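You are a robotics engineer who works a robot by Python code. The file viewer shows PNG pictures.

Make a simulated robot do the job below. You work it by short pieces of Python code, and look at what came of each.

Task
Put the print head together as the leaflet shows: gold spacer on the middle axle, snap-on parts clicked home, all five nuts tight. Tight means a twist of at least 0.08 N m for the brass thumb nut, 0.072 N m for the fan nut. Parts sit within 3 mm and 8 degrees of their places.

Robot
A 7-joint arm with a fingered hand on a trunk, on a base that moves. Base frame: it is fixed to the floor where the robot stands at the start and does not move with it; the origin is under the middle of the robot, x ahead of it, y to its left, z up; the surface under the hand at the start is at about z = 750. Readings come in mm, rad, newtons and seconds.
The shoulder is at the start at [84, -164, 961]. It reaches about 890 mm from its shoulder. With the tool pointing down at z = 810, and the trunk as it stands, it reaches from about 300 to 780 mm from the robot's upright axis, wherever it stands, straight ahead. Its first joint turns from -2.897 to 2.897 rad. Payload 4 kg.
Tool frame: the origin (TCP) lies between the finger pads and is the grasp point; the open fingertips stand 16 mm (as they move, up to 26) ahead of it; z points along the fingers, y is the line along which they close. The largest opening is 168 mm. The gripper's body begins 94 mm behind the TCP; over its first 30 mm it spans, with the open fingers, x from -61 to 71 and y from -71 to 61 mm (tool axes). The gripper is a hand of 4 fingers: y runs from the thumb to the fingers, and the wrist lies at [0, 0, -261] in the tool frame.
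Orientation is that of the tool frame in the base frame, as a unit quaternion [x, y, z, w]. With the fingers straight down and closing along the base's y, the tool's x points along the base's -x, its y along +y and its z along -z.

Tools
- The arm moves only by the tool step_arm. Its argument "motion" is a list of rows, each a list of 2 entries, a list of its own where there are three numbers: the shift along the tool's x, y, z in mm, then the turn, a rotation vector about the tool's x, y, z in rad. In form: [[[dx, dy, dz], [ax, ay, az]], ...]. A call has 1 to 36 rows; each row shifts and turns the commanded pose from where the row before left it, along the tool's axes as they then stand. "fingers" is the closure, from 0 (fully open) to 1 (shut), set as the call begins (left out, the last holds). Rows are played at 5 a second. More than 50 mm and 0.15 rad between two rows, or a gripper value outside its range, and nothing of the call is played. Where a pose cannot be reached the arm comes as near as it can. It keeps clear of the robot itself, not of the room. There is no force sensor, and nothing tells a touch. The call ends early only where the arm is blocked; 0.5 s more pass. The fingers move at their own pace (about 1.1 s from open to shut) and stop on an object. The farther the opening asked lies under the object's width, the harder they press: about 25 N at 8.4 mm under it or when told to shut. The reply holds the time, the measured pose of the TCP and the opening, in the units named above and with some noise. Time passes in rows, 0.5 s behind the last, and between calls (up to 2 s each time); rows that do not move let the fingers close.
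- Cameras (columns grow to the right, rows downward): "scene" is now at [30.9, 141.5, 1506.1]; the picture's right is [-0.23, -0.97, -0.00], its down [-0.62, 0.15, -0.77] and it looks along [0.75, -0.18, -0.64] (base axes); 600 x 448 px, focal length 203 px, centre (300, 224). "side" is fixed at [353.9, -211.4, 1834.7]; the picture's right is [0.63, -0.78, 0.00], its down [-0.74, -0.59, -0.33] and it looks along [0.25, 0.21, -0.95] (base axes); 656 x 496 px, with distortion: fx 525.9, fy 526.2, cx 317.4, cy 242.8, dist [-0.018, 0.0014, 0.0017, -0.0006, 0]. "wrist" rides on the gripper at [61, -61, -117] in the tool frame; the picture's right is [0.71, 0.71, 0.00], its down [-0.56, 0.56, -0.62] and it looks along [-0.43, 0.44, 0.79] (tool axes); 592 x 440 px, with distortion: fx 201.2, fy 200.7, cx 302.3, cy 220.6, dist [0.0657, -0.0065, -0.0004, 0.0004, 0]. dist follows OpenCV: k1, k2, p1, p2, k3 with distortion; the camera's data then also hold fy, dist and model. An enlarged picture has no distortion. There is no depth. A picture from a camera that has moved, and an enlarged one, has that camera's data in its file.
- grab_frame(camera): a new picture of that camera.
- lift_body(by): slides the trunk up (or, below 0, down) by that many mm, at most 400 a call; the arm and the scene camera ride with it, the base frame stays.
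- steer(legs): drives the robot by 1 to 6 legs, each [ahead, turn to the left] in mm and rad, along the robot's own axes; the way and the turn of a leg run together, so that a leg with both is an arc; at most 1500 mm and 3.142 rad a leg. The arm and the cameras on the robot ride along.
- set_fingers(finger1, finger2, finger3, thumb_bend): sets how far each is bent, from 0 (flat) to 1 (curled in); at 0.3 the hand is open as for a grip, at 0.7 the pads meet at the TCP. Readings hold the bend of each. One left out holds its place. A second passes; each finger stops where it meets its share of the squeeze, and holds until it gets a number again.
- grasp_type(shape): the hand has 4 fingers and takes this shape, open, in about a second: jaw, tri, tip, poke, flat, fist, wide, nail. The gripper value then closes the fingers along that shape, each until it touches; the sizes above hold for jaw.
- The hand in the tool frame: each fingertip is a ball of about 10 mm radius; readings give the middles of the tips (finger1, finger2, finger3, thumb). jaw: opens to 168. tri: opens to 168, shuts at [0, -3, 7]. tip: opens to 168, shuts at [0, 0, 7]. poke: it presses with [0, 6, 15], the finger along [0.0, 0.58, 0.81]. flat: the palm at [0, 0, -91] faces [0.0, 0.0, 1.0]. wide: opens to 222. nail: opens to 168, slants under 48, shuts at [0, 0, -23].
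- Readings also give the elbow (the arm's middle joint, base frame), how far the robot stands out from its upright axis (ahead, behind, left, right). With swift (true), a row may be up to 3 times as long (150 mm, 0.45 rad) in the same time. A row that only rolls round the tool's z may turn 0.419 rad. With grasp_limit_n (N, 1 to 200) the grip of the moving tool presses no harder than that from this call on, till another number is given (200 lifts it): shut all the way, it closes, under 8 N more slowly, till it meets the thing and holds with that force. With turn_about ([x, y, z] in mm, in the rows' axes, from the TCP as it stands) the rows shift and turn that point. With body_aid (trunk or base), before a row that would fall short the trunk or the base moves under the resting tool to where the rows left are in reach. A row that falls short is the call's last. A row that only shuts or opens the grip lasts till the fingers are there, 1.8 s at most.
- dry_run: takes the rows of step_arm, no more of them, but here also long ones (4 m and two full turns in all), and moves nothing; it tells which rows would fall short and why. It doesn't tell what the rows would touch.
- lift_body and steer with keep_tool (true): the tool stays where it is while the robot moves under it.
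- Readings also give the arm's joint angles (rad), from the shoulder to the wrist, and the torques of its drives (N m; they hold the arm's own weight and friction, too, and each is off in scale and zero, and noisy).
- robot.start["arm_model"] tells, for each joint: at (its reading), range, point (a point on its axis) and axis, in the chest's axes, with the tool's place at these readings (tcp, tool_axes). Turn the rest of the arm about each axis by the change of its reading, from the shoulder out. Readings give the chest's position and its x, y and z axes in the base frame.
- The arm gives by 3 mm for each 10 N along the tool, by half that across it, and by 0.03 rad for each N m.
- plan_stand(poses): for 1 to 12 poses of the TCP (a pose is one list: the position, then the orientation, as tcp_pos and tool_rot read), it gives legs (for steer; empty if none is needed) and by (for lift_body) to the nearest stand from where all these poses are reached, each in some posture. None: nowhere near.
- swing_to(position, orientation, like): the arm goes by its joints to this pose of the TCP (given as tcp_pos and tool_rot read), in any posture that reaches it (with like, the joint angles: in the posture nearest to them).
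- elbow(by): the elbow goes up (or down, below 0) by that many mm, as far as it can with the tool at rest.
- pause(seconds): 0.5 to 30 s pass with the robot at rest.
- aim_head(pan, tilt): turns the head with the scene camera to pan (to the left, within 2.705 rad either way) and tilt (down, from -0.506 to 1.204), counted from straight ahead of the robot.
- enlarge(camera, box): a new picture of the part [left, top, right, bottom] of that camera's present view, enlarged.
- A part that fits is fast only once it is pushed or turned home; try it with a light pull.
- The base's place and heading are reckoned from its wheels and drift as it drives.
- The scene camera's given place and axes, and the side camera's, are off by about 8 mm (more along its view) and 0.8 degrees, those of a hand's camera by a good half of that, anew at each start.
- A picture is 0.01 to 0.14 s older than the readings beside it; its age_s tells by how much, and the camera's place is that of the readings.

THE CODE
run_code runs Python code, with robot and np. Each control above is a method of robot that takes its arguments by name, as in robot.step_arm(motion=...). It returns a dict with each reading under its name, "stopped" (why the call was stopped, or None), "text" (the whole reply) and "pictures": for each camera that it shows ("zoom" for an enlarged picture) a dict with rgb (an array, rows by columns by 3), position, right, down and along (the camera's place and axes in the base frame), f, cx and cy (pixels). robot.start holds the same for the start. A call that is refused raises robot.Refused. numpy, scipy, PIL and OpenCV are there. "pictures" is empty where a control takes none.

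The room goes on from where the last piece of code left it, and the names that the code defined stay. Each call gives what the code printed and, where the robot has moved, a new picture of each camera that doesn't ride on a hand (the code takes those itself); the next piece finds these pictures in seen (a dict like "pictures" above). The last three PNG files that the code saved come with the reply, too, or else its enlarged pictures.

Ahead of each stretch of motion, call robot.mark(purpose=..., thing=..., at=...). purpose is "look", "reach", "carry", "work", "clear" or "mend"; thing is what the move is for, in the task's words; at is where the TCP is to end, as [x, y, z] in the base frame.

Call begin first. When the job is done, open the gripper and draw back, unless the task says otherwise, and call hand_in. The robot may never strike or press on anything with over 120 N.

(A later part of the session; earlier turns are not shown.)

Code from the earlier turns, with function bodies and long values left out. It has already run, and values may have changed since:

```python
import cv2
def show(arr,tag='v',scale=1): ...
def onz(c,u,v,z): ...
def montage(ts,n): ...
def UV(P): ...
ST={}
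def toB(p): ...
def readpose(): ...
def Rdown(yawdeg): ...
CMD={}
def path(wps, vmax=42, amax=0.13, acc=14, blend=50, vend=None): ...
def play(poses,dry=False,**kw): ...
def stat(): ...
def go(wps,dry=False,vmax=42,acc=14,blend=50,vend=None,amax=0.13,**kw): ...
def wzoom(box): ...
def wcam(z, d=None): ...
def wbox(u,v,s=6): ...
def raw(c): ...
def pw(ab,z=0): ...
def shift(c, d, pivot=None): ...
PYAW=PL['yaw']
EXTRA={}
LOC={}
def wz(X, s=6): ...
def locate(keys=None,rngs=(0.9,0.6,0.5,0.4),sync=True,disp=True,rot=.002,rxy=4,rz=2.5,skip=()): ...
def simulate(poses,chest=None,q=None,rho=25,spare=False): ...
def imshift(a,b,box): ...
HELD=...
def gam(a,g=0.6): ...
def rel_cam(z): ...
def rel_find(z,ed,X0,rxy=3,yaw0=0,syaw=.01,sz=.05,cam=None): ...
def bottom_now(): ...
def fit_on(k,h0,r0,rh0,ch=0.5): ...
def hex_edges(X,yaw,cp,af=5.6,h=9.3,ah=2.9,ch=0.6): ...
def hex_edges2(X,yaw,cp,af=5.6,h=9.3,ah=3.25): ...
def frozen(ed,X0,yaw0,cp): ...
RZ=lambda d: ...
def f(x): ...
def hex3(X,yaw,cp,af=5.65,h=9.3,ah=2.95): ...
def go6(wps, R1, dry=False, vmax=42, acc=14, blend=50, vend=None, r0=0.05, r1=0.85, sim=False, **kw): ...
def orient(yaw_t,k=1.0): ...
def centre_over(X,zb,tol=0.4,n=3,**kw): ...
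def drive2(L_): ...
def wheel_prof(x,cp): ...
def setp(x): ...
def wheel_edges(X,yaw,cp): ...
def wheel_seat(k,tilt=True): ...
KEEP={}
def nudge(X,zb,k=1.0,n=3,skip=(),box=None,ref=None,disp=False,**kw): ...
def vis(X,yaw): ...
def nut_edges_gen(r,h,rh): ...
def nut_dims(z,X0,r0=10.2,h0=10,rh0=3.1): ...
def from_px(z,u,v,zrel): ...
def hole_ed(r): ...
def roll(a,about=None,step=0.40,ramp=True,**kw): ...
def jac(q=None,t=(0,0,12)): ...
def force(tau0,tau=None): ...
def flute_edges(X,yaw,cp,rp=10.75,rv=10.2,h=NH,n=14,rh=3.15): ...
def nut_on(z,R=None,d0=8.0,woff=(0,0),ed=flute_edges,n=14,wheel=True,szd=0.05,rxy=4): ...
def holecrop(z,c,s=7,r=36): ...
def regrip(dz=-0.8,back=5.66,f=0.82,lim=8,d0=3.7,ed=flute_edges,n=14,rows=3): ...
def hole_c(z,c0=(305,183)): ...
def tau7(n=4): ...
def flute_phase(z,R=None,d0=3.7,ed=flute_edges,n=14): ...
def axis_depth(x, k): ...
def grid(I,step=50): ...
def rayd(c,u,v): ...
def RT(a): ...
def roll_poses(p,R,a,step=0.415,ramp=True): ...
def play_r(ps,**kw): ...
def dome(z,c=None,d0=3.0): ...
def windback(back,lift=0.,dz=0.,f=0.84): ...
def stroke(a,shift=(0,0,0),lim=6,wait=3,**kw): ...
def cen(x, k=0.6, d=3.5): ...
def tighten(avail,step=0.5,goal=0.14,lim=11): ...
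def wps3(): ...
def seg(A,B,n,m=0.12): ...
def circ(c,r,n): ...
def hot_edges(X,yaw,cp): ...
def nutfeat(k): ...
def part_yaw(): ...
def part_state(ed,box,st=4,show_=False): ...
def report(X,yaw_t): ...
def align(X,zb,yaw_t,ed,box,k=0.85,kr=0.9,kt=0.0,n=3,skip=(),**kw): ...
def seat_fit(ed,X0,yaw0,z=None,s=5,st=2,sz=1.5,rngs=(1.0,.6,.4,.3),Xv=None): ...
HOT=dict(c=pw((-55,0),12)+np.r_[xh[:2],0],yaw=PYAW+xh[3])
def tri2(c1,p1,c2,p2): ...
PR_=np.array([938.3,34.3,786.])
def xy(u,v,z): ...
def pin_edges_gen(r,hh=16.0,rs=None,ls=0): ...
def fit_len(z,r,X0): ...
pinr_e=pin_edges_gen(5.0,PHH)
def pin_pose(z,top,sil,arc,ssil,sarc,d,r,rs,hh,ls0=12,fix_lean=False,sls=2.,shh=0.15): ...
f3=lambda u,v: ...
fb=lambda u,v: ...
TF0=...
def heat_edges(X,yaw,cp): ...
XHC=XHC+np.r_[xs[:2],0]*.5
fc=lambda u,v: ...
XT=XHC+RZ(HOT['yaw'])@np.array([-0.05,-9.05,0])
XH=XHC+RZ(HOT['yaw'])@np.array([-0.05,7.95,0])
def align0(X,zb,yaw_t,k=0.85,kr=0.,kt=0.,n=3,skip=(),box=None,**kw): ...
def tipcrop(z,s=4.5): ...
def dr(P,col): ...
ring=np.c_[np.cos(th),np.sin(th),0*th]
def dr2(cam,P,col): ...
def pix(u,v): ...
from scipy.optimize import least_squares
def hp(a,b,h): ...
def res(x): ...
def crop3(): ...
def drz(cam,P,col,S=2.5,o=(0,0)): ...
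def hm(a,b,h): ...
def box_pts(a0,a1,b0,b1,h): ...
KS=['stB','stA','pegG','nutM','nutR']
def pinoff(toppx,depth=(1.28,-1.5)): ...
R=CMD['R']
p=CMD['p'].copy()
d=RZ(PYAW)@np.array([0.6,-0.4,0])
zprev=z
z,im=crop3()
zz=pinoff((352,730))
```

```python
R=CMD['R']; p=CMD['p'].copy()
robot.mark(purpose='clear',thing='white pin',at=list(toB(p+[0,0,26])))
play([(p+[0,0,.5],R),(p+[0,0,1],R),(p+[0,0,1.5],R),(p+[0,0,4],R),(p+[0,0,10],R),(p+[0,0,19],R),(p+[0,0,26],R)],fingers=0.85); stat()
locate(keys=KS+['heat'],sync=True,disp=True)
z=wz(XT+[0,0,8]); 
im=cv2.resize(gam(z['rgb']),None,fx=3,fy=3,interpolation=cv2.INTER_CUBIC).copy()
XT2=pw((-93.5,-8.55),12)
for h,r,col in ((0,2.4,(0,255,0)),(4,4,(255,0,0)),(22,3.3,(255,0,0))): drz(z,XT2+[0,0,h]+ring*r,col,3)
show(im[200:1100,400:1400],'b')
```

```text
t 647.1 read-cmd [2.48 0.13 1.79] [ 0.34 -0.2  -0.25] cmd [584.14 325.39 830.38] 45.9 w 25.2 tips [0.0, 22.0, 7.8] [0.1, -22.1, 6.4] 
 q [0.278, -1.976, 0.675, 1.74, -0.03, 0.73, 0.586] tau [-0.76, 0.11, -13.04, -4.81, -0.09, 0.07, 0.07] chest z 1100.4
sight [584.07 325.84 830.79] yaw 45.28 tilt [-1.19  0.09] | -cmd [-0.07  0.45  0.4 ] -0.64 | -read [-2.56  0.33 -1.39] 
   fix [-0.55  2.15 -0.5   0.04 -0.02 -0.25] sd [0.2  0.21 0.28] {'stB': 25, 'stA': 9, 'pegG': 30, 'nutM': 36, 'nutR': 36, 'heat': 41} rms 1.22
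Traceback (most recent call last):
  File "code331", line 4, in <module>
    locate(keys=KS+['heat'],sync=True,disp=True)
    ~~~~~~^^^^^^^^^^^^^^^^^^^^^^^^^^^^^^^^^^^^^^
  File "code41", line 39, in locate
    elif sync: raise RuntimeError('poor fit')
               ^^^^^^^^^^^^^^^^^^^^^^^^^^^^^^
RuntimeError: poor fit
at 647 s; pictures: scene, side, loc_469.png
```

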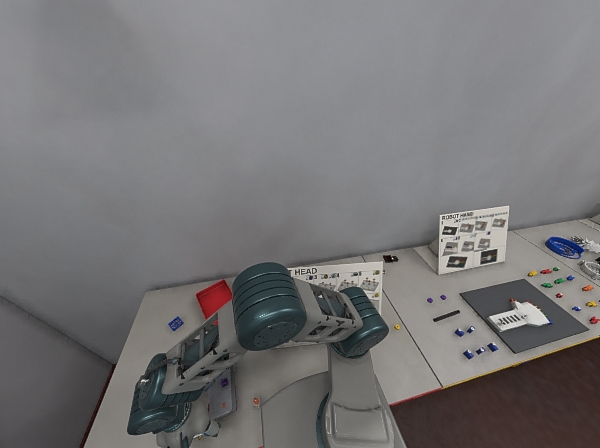

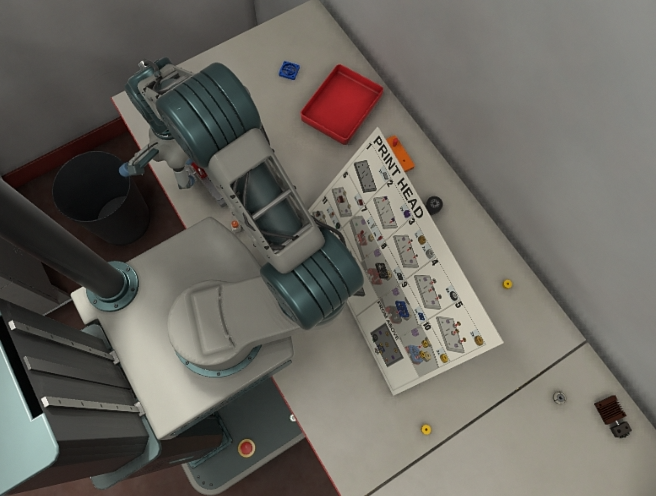

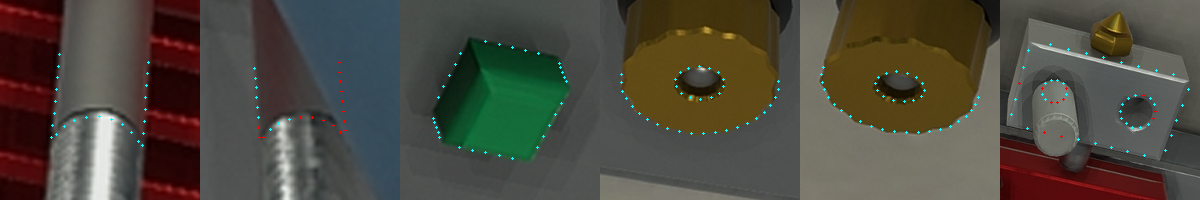

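```python
locate(keys=KS,sync=True,disp=False)
z=wz(XT+[8,0,4]); 
im=cv2.resize(gam(z['rgb']),None,fx=3,fy=3,interpolation=cv2.INTER_CUBIC).copy()
XT2=pw((-93.5,-8.55),12)
for h,r,col in ((0,2.4,(0,255,0)),(4,4,(255,0,0)),(22,3.3,(255,0,0))): drz(z,XT2+[0,0,h]+ring*r,col,3)
drz(z,box_pts(-21,21,-21,21,12),(0,255,0),3); drz(z,box_pts(-21,21,-21,21,0),(0,0,255),3)
drz(z,box_pts(-48,-30,-16,16,12),(255,0,0),3); drz(z,box_pts(-48,-30,-16,16,0)[-24::2],(0,0,255),3)
show(im,'b')
```

```text
sight [584.31 325.74 830.62] yaw 45.34 tilt [-1.21  0.11] | -cmd [0.16 0.35 0.24] -0.58 | -read [-2.32  0.23 -1.55] 
   fix [-0.28  1.9  -0.64  0.07 -0.01 -0.19] sd [0.19 0.22 0.26] {'stB': 25, 'stA': 9, 'pegG': 30, 'nutM': 36, 'nutR': 36} rms 0.89
at 647 s; pictures: loc_470.png, b_471.png
```

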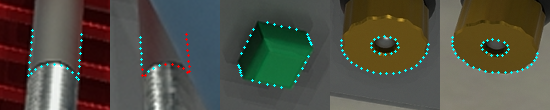

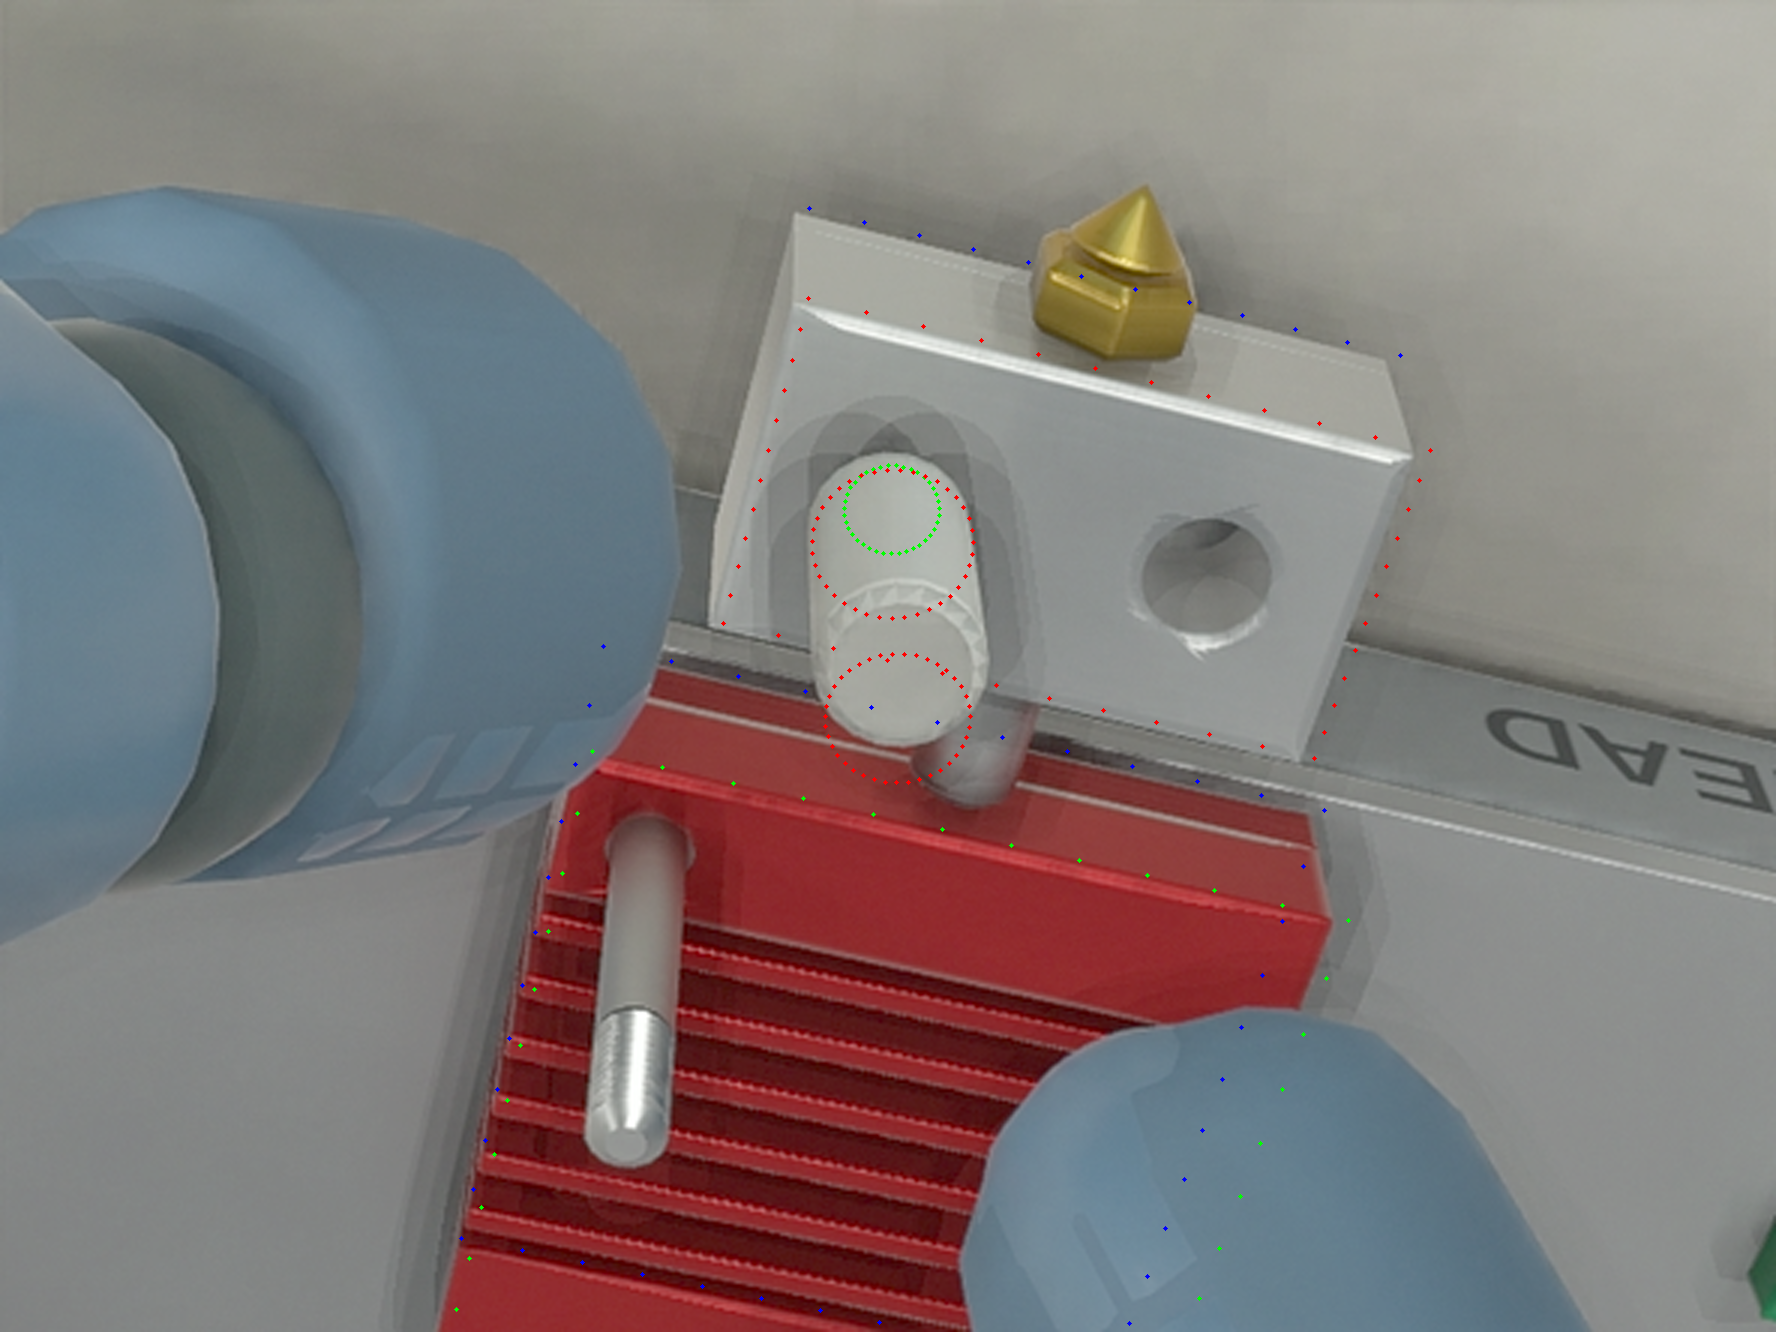

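```python
x,im1=seat_fit(hot_edges,HOT['c'],HOT['yaw'],z=z,sz=0.3,st=0.5)
show(im1,'f')
print(PR_ if 'PR_' in globals() else None)
```

```text
seat offset [ 0.61 -0.81 -0.46 -0.11 -0.11 -0.2 ] n 65 rms 0.93
[938.3  34.3 786. ]
at 647 s; pictures: f_472.png
```

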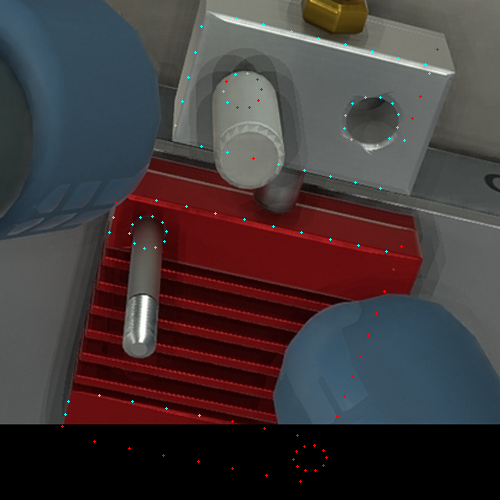

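```python
dH=np.array([0.61,-0.81,0]); HOT['c']=HOT['c']+dH; XH=XH+dH; XT=XT+dH; XHC=XHC+dH
print(EXTRA['heat'][0]); 
EXTRA['heat']=(XHC.copy(),lambda cp:heat_edges(XHC,HOT['yaw'],cp))
PR_=np.array([939.,34.6,783.])
for yw in (-20,-30,-40,-50,-60):
    ps=path([(CMD['p']+[6,0,40],None),(xy(720,500,872),yw+30),(xy(858,470,868),yw),(np.r_[PR_[:2],862],yw),(np.r_[PR_[:2],786],yw)])
    print(yw,len(ps)); simulate(ps,rho=22,spare=True)
    for s_ in (1,-1): print('   spare at',(PR_+Rdown(yw)@np.array([107*s_,0,0]))[:2].round(0),UV(PR_+Rdown(yw)@np.array([124*s_,0,0])).round(0))
print(UV(PR_))
```

```text
[583.18 337.39 785.81]
-20 18
sim: end q [ 0.49 -1.12  0.99  1.32  0.    0.83  0.64] err 0.0 min clearance (arm-leaf, arm-wall, hand-leaf, hand-wall) [41. 31. 53. 19.] at end [41. 31. 53. 19.]
   spare at [976. 135.] [876. 468.]
   spare at [902. -66.] [873. 220.]
-30 18
sim: end q [ 0.5  -1.13  0.99  1.32  0.    0.83  0.82] err 0.0 min clearance (arm-leaf, arm-wall, hand-leaf, hand-wall) [41. 31. 58. 20.] at end [41. 31. 58. 20.]
   spare at [992. 127.] [897. 466.]
   spare at [886. -58.] [851. 222.]
-40 19
sim: end q [ 0.5  -1.13  0.99  1.32  0.    0.83  0.99] err 0.0 min clearance (arm-leaf, arm-wall, hand-leaf, hand-wall) [41. 31. 39. 23.] at end [41. 31. 39. 23.]
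   spare at [1008.  117.] [918. 460.]
   spare at [870. -47.] [831. 228.]
-50 20
sim: end q [ 0.5  -1.14  0.99  1.31  0.    0.84  1.17] err 0.0 min clearance (arm-leaf, arm-wall, hand-leaf, hand-wall) [41. 31. 20. 18.] at end [41. 31. 20. 18.]
   spare at [1021.  103.] [937. 451.]
   spare at [857. -34.] [811. 238.]
-60 22
sim: end q [ 0.51 -1.14  1.    1.31  0.    0.84  1.34] err 0.0 min clearance (arm-leaf, arm-wall, hand-leaf, hand-wall) [41. 31.  3.  0.] at end [41. 31.  3.  0.]
   spare at [1032.   88.] [955. 438.]
   spare at [846. -19.] [794. 250.]
[874.27 344.34]
at 647 s; pictures: none, as the robot has not moved
```

```python
YP=-42
robot.mark(purpose='reach',thing='red pin',at=list(toB(np.r_[PR_[:2],785.5])))
go([(CMD['p']+[6,0,40],None),(xy(720,500,872),YP+30),(xy(858,470,868),YP),(np.r_[PR_[:2],862],YP),(np.r_[PR_[:2],812],YP)],fingers=0.85)
z=wzoom(wbox(300,190,6)); c=rel_cam(z)
x,im=rel_find(z,pinr_e,np.array([0,0,783-812.]),rxy=6,sz=2)
show(montage([gam(z['rgb']),im],2),'a')
```

```text
t 651.3 read-cmd [ 2.51 -0.7  -6.63] [0.01 1.22 0.13] cmd [939.   34.6 812. ] -42.0 w 25.2 tips [0.0, 22.0, 7.8] [0.1, -22.1, 6.4] 
 q [0.469, -1.087, 0.951, 1.316, -0.01, 0.899, 1.025] tau [0.08, -0.43, -16.17, -4.86, 0.06, -0.02, 0.06] chest z 1099.6
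rel [  1.12   1.44 -21.39   0.  ] along tool [ 1.82 -0.13 21.39] n 34 rms 0.7
at 651 s; pictures: scene, side, a_473.png
```

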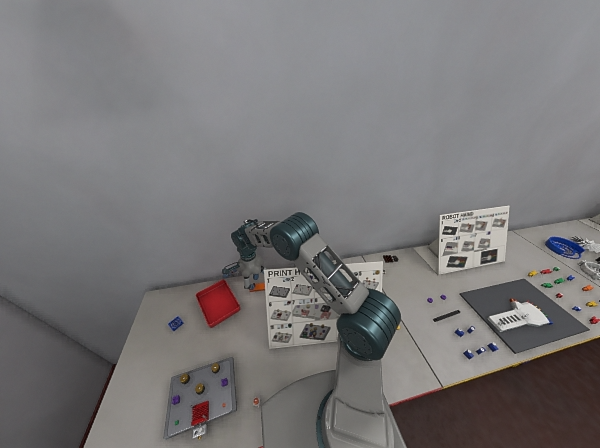

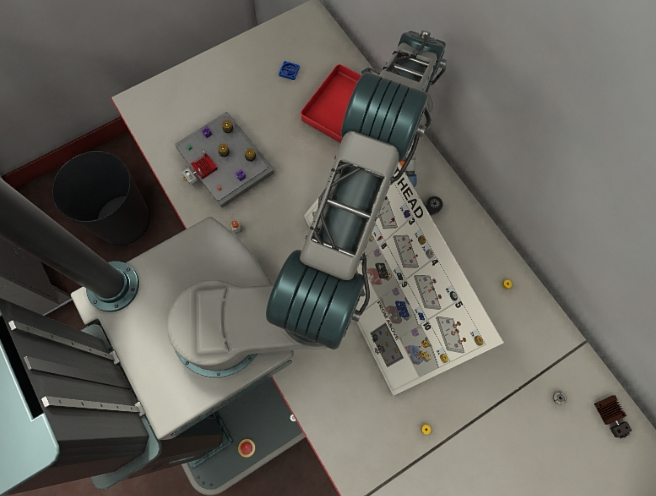

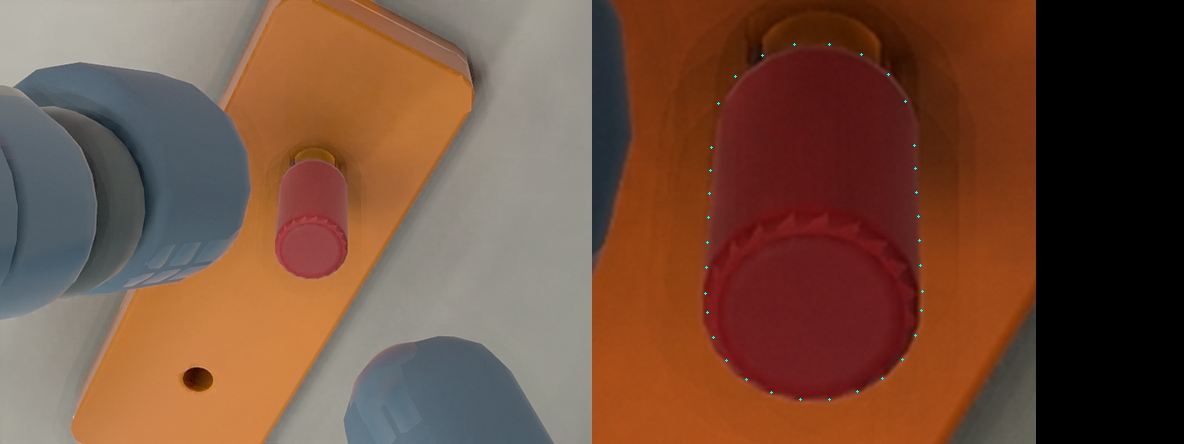

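```python
go([(CMD['p']+[1.0,1.2,-10],None),(CMD['p']+[1.0,1.2,-20.3],None)],acc=7,vend=3)
z=wzoom(wbox(300,205,6))
x,im=rel_find(z,pinr_e,np.array([0,0,-1.5]),rxy=3,sz=2)
show(montage([gam(z['rgb']),im],2),'a')
```

```text
t 652.5 read-cmd [ 1.51 -0.68 -7.93] [0.01 1.22 0.08] cmd [940.   35.8 791.7] -42.0 w 25.2 tips [0.0, 22.0, 7.8] [0.1, -22.1, 6.4] 
 q [0.459, -1.077, 0.997, 1.311, -0.01, 0.857, 1.023] tau [-0.01, 0.01, -15.98, -5.05, -0.03, -0.03, 0.0] chest z 1099.5
rel [ 0.65  0.1  -1.46  0.  ] along tool [0.51 0.42 1.46] n 34 rms 0.8
at 653 s; pictures: scene, side, a_474.png
```

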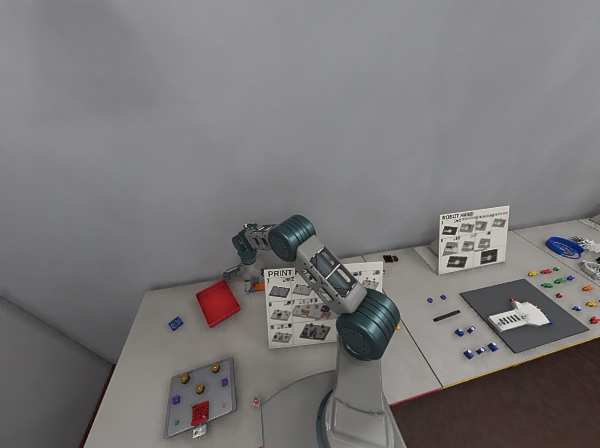

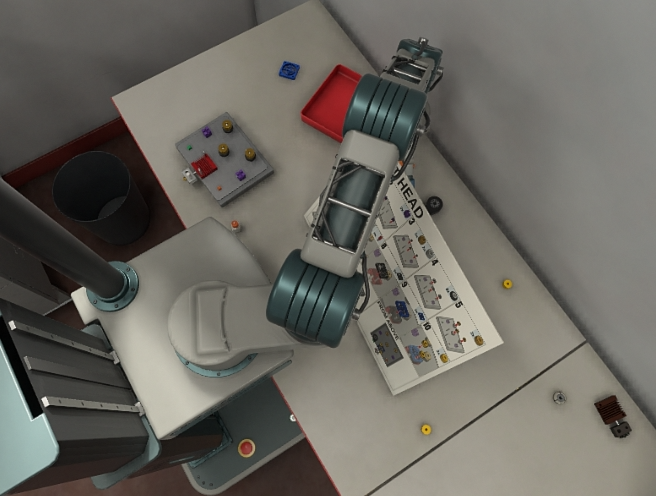

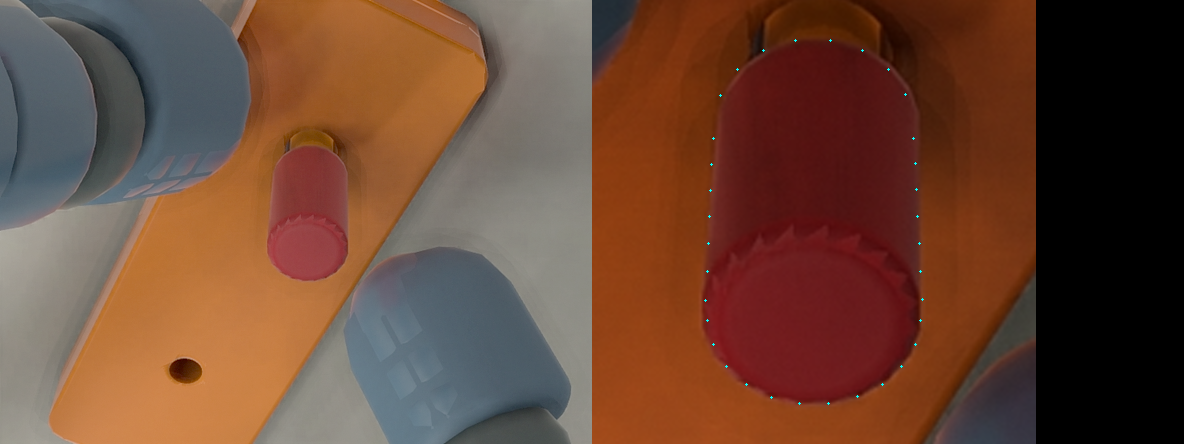

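```python
zb4=z
R=CMD['R']; p=CMD['p'].copy()
play([(p,R)]*2,fingers=1.0,grasp_limit_n=4); stat()
za=wzoom(wbox(300,205,6))
robot.mark(purpose='carry',thing='red pin',at=list(toB(XH+[0,0,22])))
play([(p+[0,0,h],R) for h in (2,6,12,20,28)]); stat()
z=wzoom(wbox(300,205,6))
show(montage([gam(za['rgb']),gam(z['rgb'])],2),'a')
```

```text
t 654.3 read-cmd [ 1.51 -0.68 -7.63] [0.01 1.22 0.08] cmd [940.   35.8 791.7] -42.0 w 5.2 tips [0.0, 13.6, 6.5] [0.1, -10.0, 7.6] 
 q [0.459, -1.079, 0.995, 1.311, -0.01, 0.857, 1.023] tau [-0.25, 0.0, -15.88, -4.86, -0.03, 0.01, 0.03] chest z 1099.5
t 655.8 read-cmd [ 2.21 -2.3  -6.84] [0.01 1.22 0.08] cmd [940.   35.8 819.7] -42.0 w 4.9 tips [0.0, 13.6, 6.5] [0.1, -10.0, 7.6] 
 q [0.461, -1.079, 0.929, 1.326, -0.01, 0.908, 1.023] tau [-0.59, 0.43, -15.63, -5.29, -0.03, 0.11, 0.02] chest z 1099.5
at 656 s; pictures: scene, side, a_475.png
```

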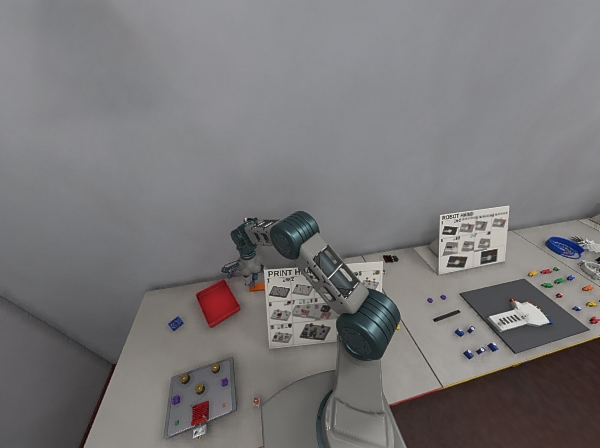

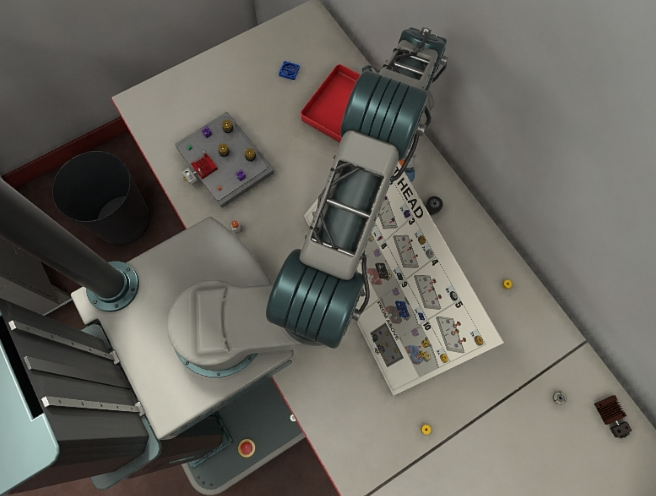

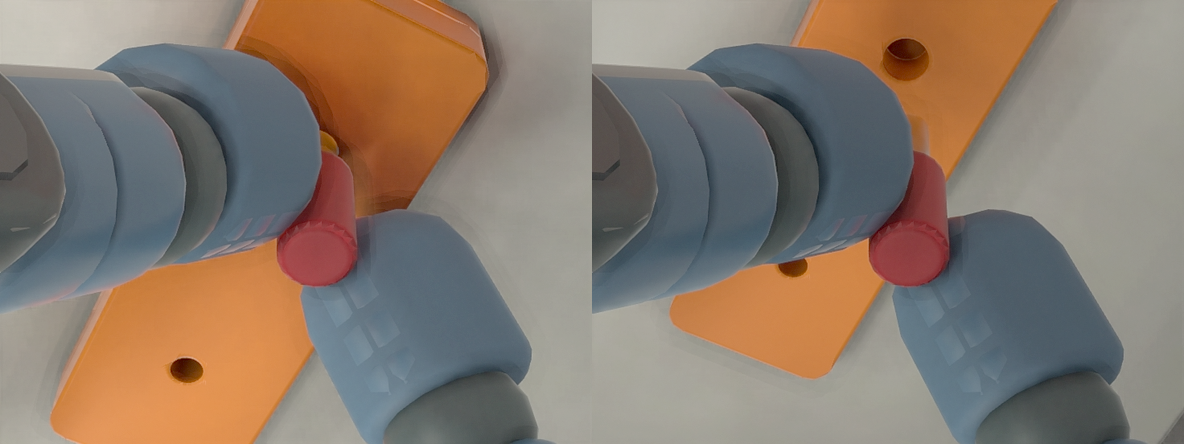

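```python
YH=PYAW
go([(np.r_[CMD['p'][:2],868],None),(xy(858,470,874),None),(xy(720,500,876),YH-8),(np.r_[XH[:2]+[4,0],872],YH),(np.r_[XH[:2],838],YH)],acc=10,vmax=36)
z=wzoom(wbox(300,205,6)); zc=z
TF0=np.array(ST['joint torques'])
w=robot.grab_frame(camera='wrist')['pictures']['wrist']; show(cv2.resize(gam(w['rgb']),None,fx=2,fy=2,interpolation=cv2.INTER_CUBIC),'w')
show(cv2.resize(gam(z['rgb'])[80:320,230:420],None,fx=5,fy=5,interpolation=cv2.INTER_CUBIC),'zc')
LOC['bias']=np.array([0,0,1.])
locate(sync=False,skip=('axM','axL','axR','clipL','clipR'))
```

```text
t 660.2 read-cmd [ 1.71 -0.39 -0.91] [-0.13  1.15  0.02] cmd [585.69 344.3  838.  ] -14.1 w 4.9 tips [0.0, 13.6, 6.5] [0.1, -10.0, 7.6] 
 q [0.232, -1.943, 0.702, 1.667, -0.03, 0.778, 1.641] tau [0.07, -0.56, -13.91, -4.48, -0.13, -0.1, 0.01] chest z 1103.1
sight [585.84 344.41 836.74] yaw -14.21 tilt [-1.16 -0.09] | -cmd [ 0.15  0.11 -1.26] -0.13 | -read [-1.56  0.5  -0.36] 
   fix [-2.03 -0.75  0.23  0.01 -0.04 -0.12] sd [0.3  0.26 0.24] {'stA': 24, 'stB': 8, 'pegG': 30, 'pegO': 30, 'nutM': 29, 'heat': 21} rms 0.94
at 660 s; pictures: scene, side, w_476.png, zc_477.png, loc_478.png
```

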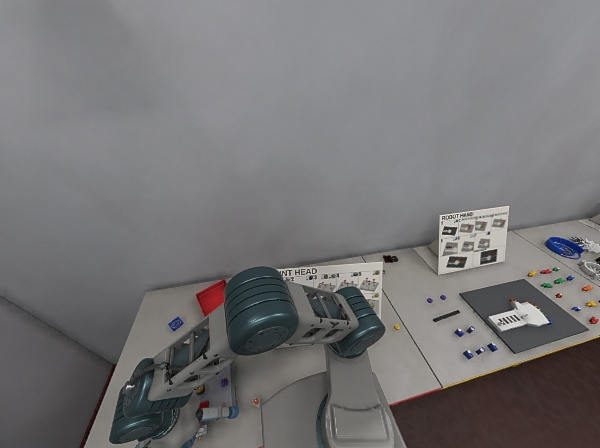

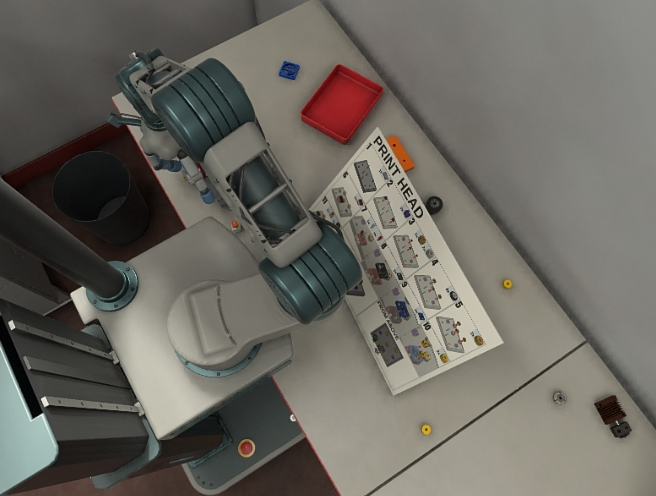

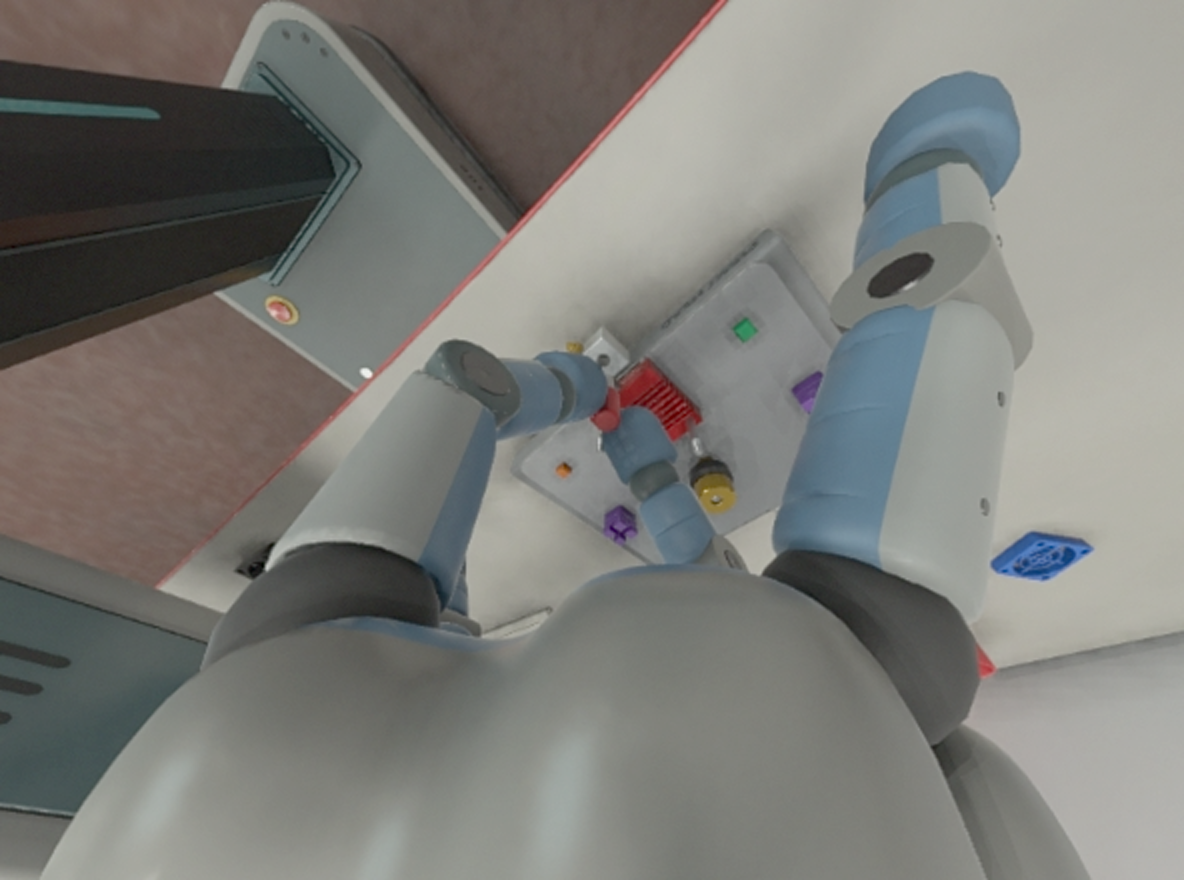

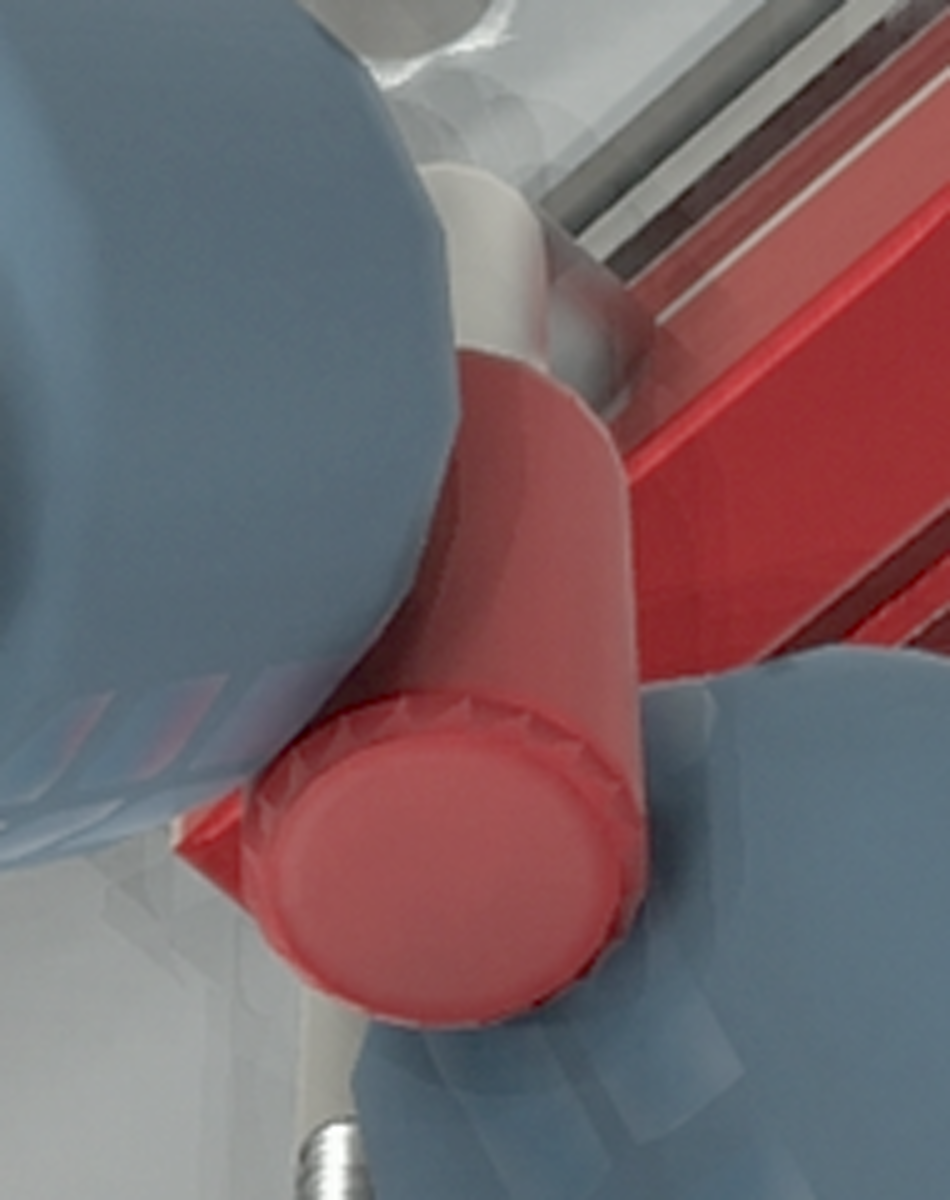

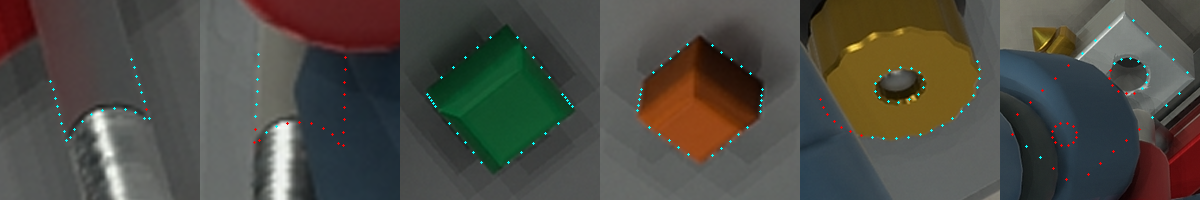

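```python
print(pinr_e.__closure__ and [c.cell_contents for c in pinr_e.__closure__])
def px5(u,v): return (u/5-.5+230,v/5-.5+80)
for hh_,shh in ((18,.15),(17,.15),(16,.15)):
    X,ax,xx=pin_pose(z,px5(445,878),[px5(631,520),px5(638,660),px5(645,800)],[px5(470,349),px5(530,364),px5(575,393),px5(610,435)],[px5(548,270),px5(548,340)],[px5(440,164),px5(490,173),px5(525,198)],1.5,5,3,hh_,ls0=13,shh=shh,sls=5)
    print('   tip',(CMD['R'].T@(X-ax*(xx[2]+xx[3]))).round(2))
# the standing pin in the holder, and the seated white pin, as a check of the lengths
show(cv2.resize(gam(zb4['rgb'])[100:300,240:380],None,fx=6,fy=6,interpolation=cv2.INTER_CUBIC),'zb')
```

```text
[np.float64(17.520721893539825), 0, 5.0, None]
top [0.89 1.76 1.5 ] lean (tool x,y) [ 0.2 -0.9] hh 17.99 shaft 15.33 res [ 0.4  0.4  0.4 -0.3  0.2  0.1  0.1 -0.1 -0.7 -0.2  0.   0.3 -0.   0.5 -0.   0. ]
   tip [ 0.77  2.27 34.82]
top [0.89 1.76 1.5 ] lean (tool x,y) [-1.3  0.8] hh 17.0 shaft 14.17 res [ 0.2  0.3  0.4 -0.2  0.2 -0.  -0.1 -0.  -0.6 -0.2  0.   0.4 -0.   0.2  0.  -0.1]
   tip [ 1.58  1.35 32.66]
top [0.89 1.76 1.5 ] lean (tool x,y) [-3.   2.7] hh 16.0 shaft 13.01 res [ 0.1  0.3  0.4  0.   0.3 -0.1 -0.4  0.1 -0.5 -0.3  0.1  0.4  0.   0.   0.1 -0.2]
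   tip [ 2.42  0.39 30.44]
at 660 s; pictures: zb_479.png
```

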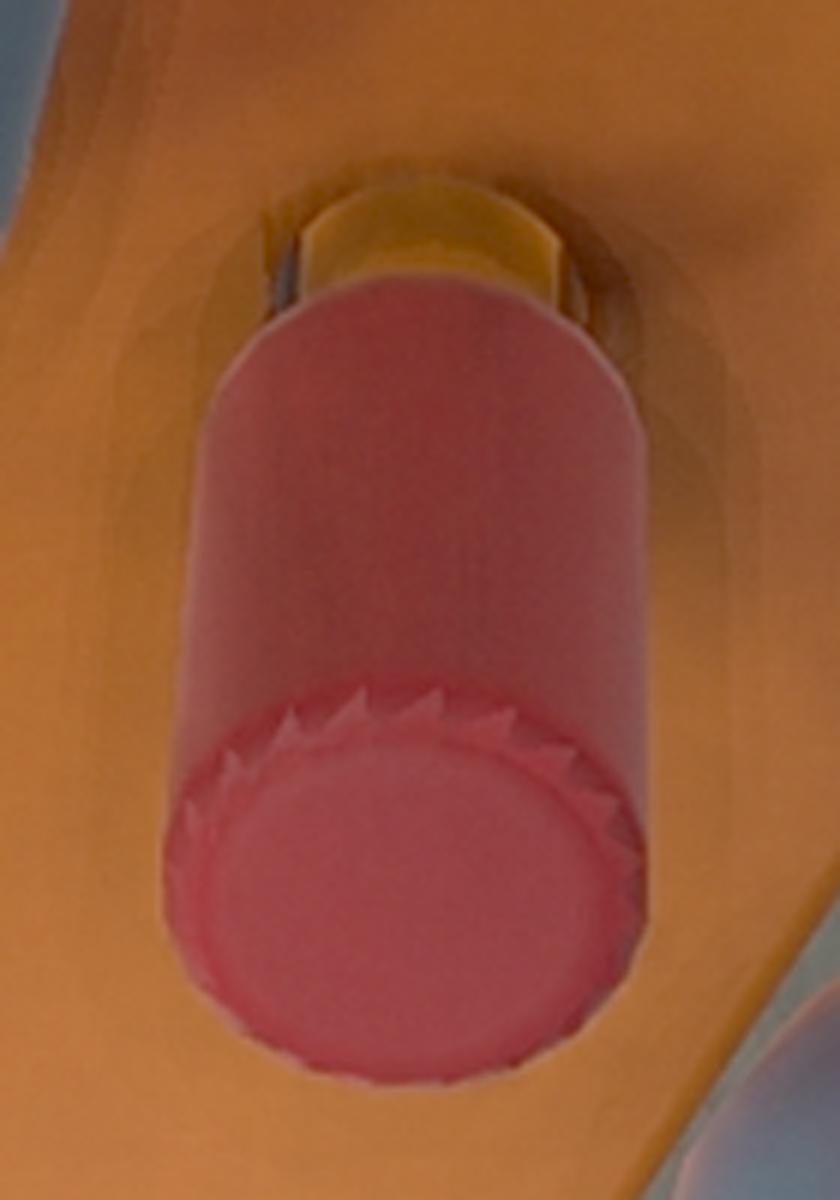

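```python
a=robot.enlarge(camera='side',box=[140,135,249,217])['pictures']['zoom']; b=robot.enlarge(camera='scene',box=[160,373,260,448])['pictures']['zoom']
show(montage([gam(a['rgb']),gam(b['rgb'])],2),'fx')
k=wcam(KEEP['pins1'])
def p25(u,v): return (u/2.5-.5,v/2.5-.5)
def stand_fit(c,r,rim,sil,arc,X0):
    o=c['position']
    def res(x):
        X=x[:3]; ax=np.array([x[4],x[5],1.]); ax/=np.linalg.norm(ax)
        def dl(uv): n=np.cross(rayd(c,*uv),ax); return abs((X-o)@n)/np.linalg.norm(n)
        def dc(uv,h): dd=rayd(c,*uv); C=X-ax*h; t=((C-o)@ax)/(dd@ax); return np.linalg.norm(o+dd*t-C)
        return np.r_[[(dl(uv)-r)/.05 for uv in sil],[(dc(uv,x[3])-r)/.1 for uv in arc],[(dc(uv,0.)-(r-.8))/.1 for uv in rim],x[4:]/.02]
    s=least_squares(res,np.r_[X0,17,0,0]); print(s.x.round(2),np.degrees(s.x[4:]).round(1),s.fun.round(1))
show(cv2.resize(gam(KEEP['pins1']['rgb'])[150:300,320:500],None,fx=7,fy=7,interpolation=cv2.INTER_CUBIC),'k')
```

```text
at 660 s; pictures: fx_480.png, k_481.png
```

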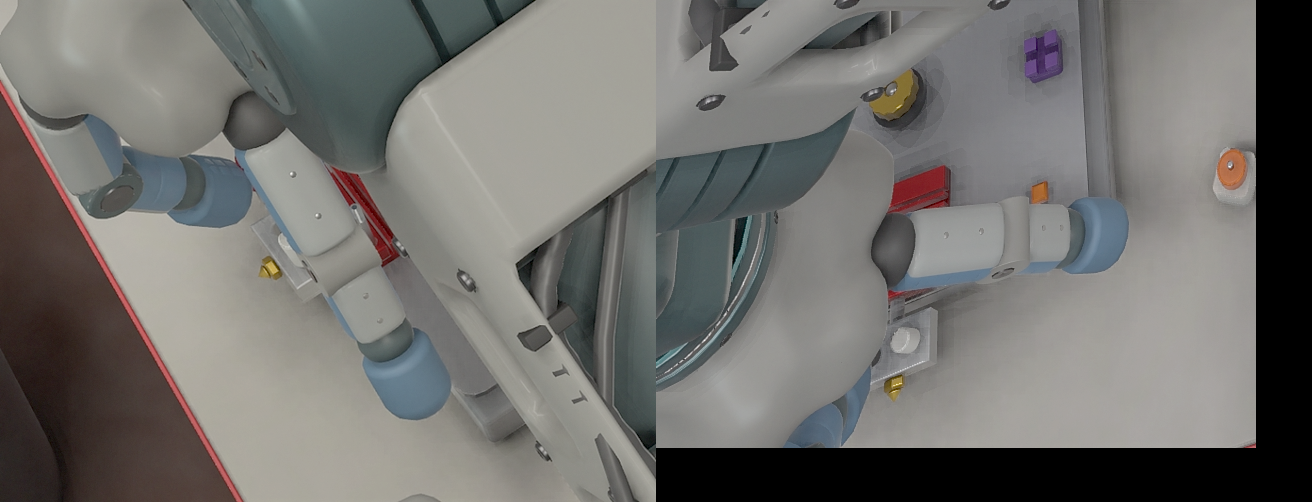

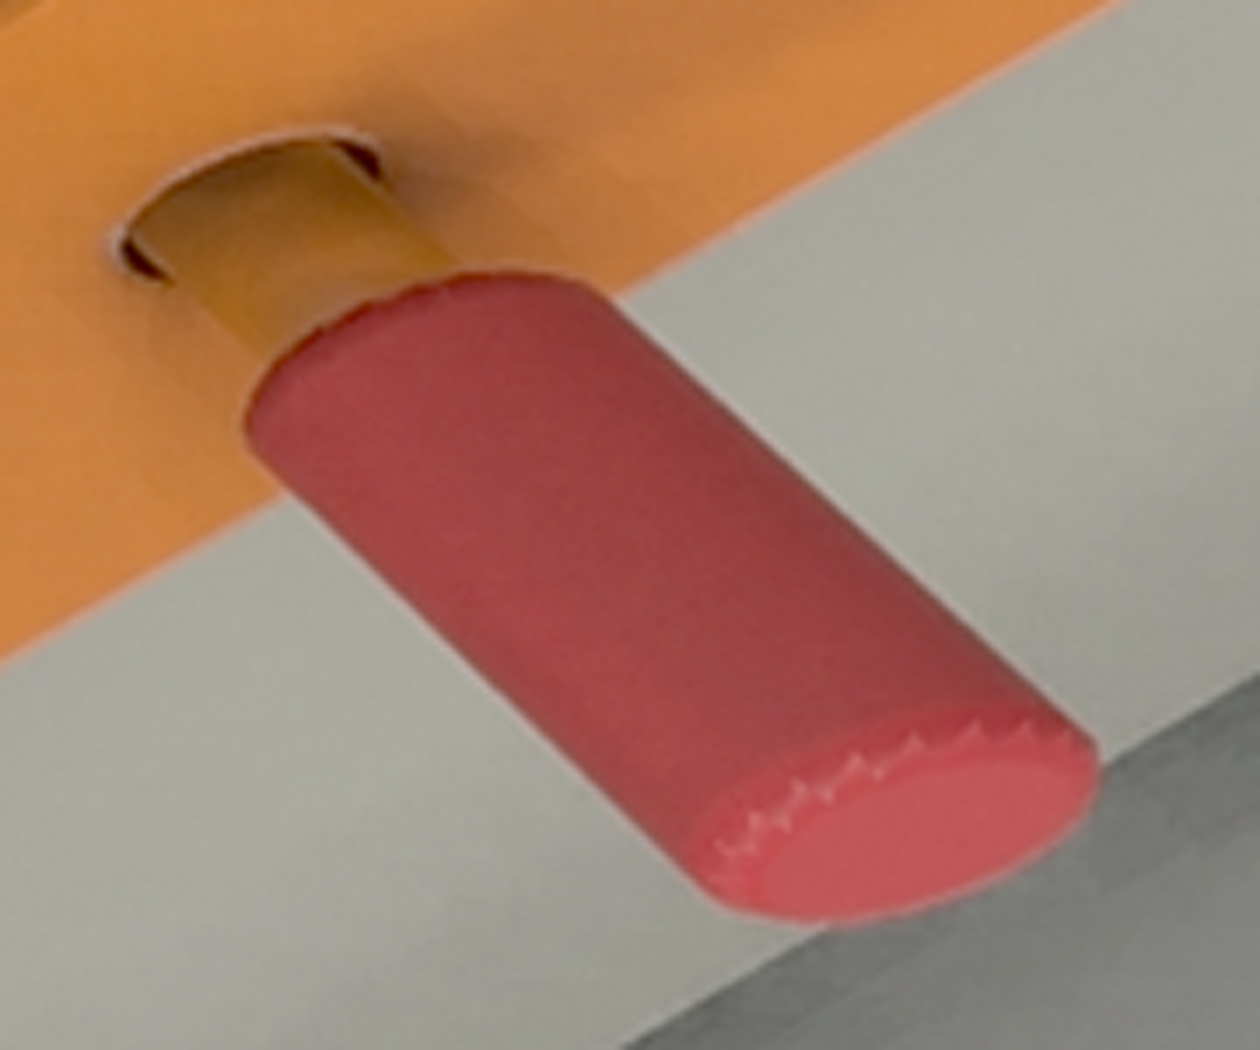

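```python
def p7(u,v): return (u/7-.5+320,v/7-.5+150)
c=k; o=c['position']
top=p7(910,836); sil=[p7(300,507),p7(500,694),p7(680,868),p7(625,308),p7(850,515),p7(1070,720)]; arc=[p7(262,385),p7(330,322),p7(420,284),p7(510,270),p7(575,280)]
for sl in (0.001,0.05):
    def res(x):
        X=o+rayd(c,*top)*x[0]; ax=np.array([x[2],x[3],1.]); ax/=np.linalg.norm(ax)
        def dl(uv): n=np.cross(rayd(c,*uv),ax); return abs((X-o)@n)/np.linalg.norm(n)
        def dc(uv,h): dd=rayd(c,*uv); C=X-ax*h; t=((C-o)@ax)/(dd@ax); return np.linalg.norm(o+dd*t-C)
        return np.r_[[(dl(uv)-5)/.05 for uv in sil],[(dc(uv,x[1])-5)/.1 for uv in arc],x[2:]/sl]
    s=least_squares(res,[230,17,0,0]); print(s.x.round(3),(o+rayd(c,*top)*s.x[0]).round(1),s.fun.round(1))
print(np.linalg.norm(rayd(c,*top)),o)
```

```text
[323.59  20.38  -0.01  -0.01] [931.5  38.  791.9] [ -5.8  -7.9  -7.6   1.5  -0.3  -2.9   2.6 -23.1 -15.3   8.8  32.1  -8.   -6.8]
[336.26  17.66  -0.07   0.02] [940.9  31.1 787. ] [ 2.9 -1.7 -3.5  0.8  1.2  0.6 -1.6  0.5  0.8  0.2 -0.9 -1.4  0.4]
1.0 [692.78 216.2  918.28]
at 660 s; pictures: none, as the robot has not moved
```

```python
SK=('axM','axL','axR','clipL','clipR','stB','nutL','nutR','heat')
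locate(sync=False,skip=SK,disp=False)
zh=wz(XH); im=cv2.resize(gam(zh['rgb']),None,fx=3,fy=3,interpolation=cv2.INTER_CUBIC).copy()
drz(zh,XH+ring*3.5,(255,0,0),3); drz(zh,box_pts(-48,-30,-16,16,12),(0,255,0),3)
show(cv2.resize(im[400:900,650:1250],None,fx=2,fy=2),'h')
HELD.update(top=np.array([1.75,0.9,-0.2]),axis=np.array([0,-0.01,-1.]),h=32.5,xdir=np.array([0,1.,0]))
report(XH,YH)
```

```text
sight [585.74 344.35 836.88] yaw -14.15 tilt [-1.16 -0.03] | -cmd [ 0.05  0.05 -1.12] -0.07 | -read [-1.66  0.44 -0.22] 
   fix [-2.22 -0.98  0.44  0.07 -0.04 -0.05] sd [0.35 0.37 0.32] {'stA': 24, 'pegG': 30, 'pegO': 30, 'nutM': 29} rms 0.82
off [ 1.01  1.43 18.74] yaw -0.07 lean [0.6 0.2] rms 0.82 F [0. 0. 0. 0.] in hand [ 1.75  0.9  -0.2 ]
at 660 s; pictures: loc_482.png, h_483.png
```

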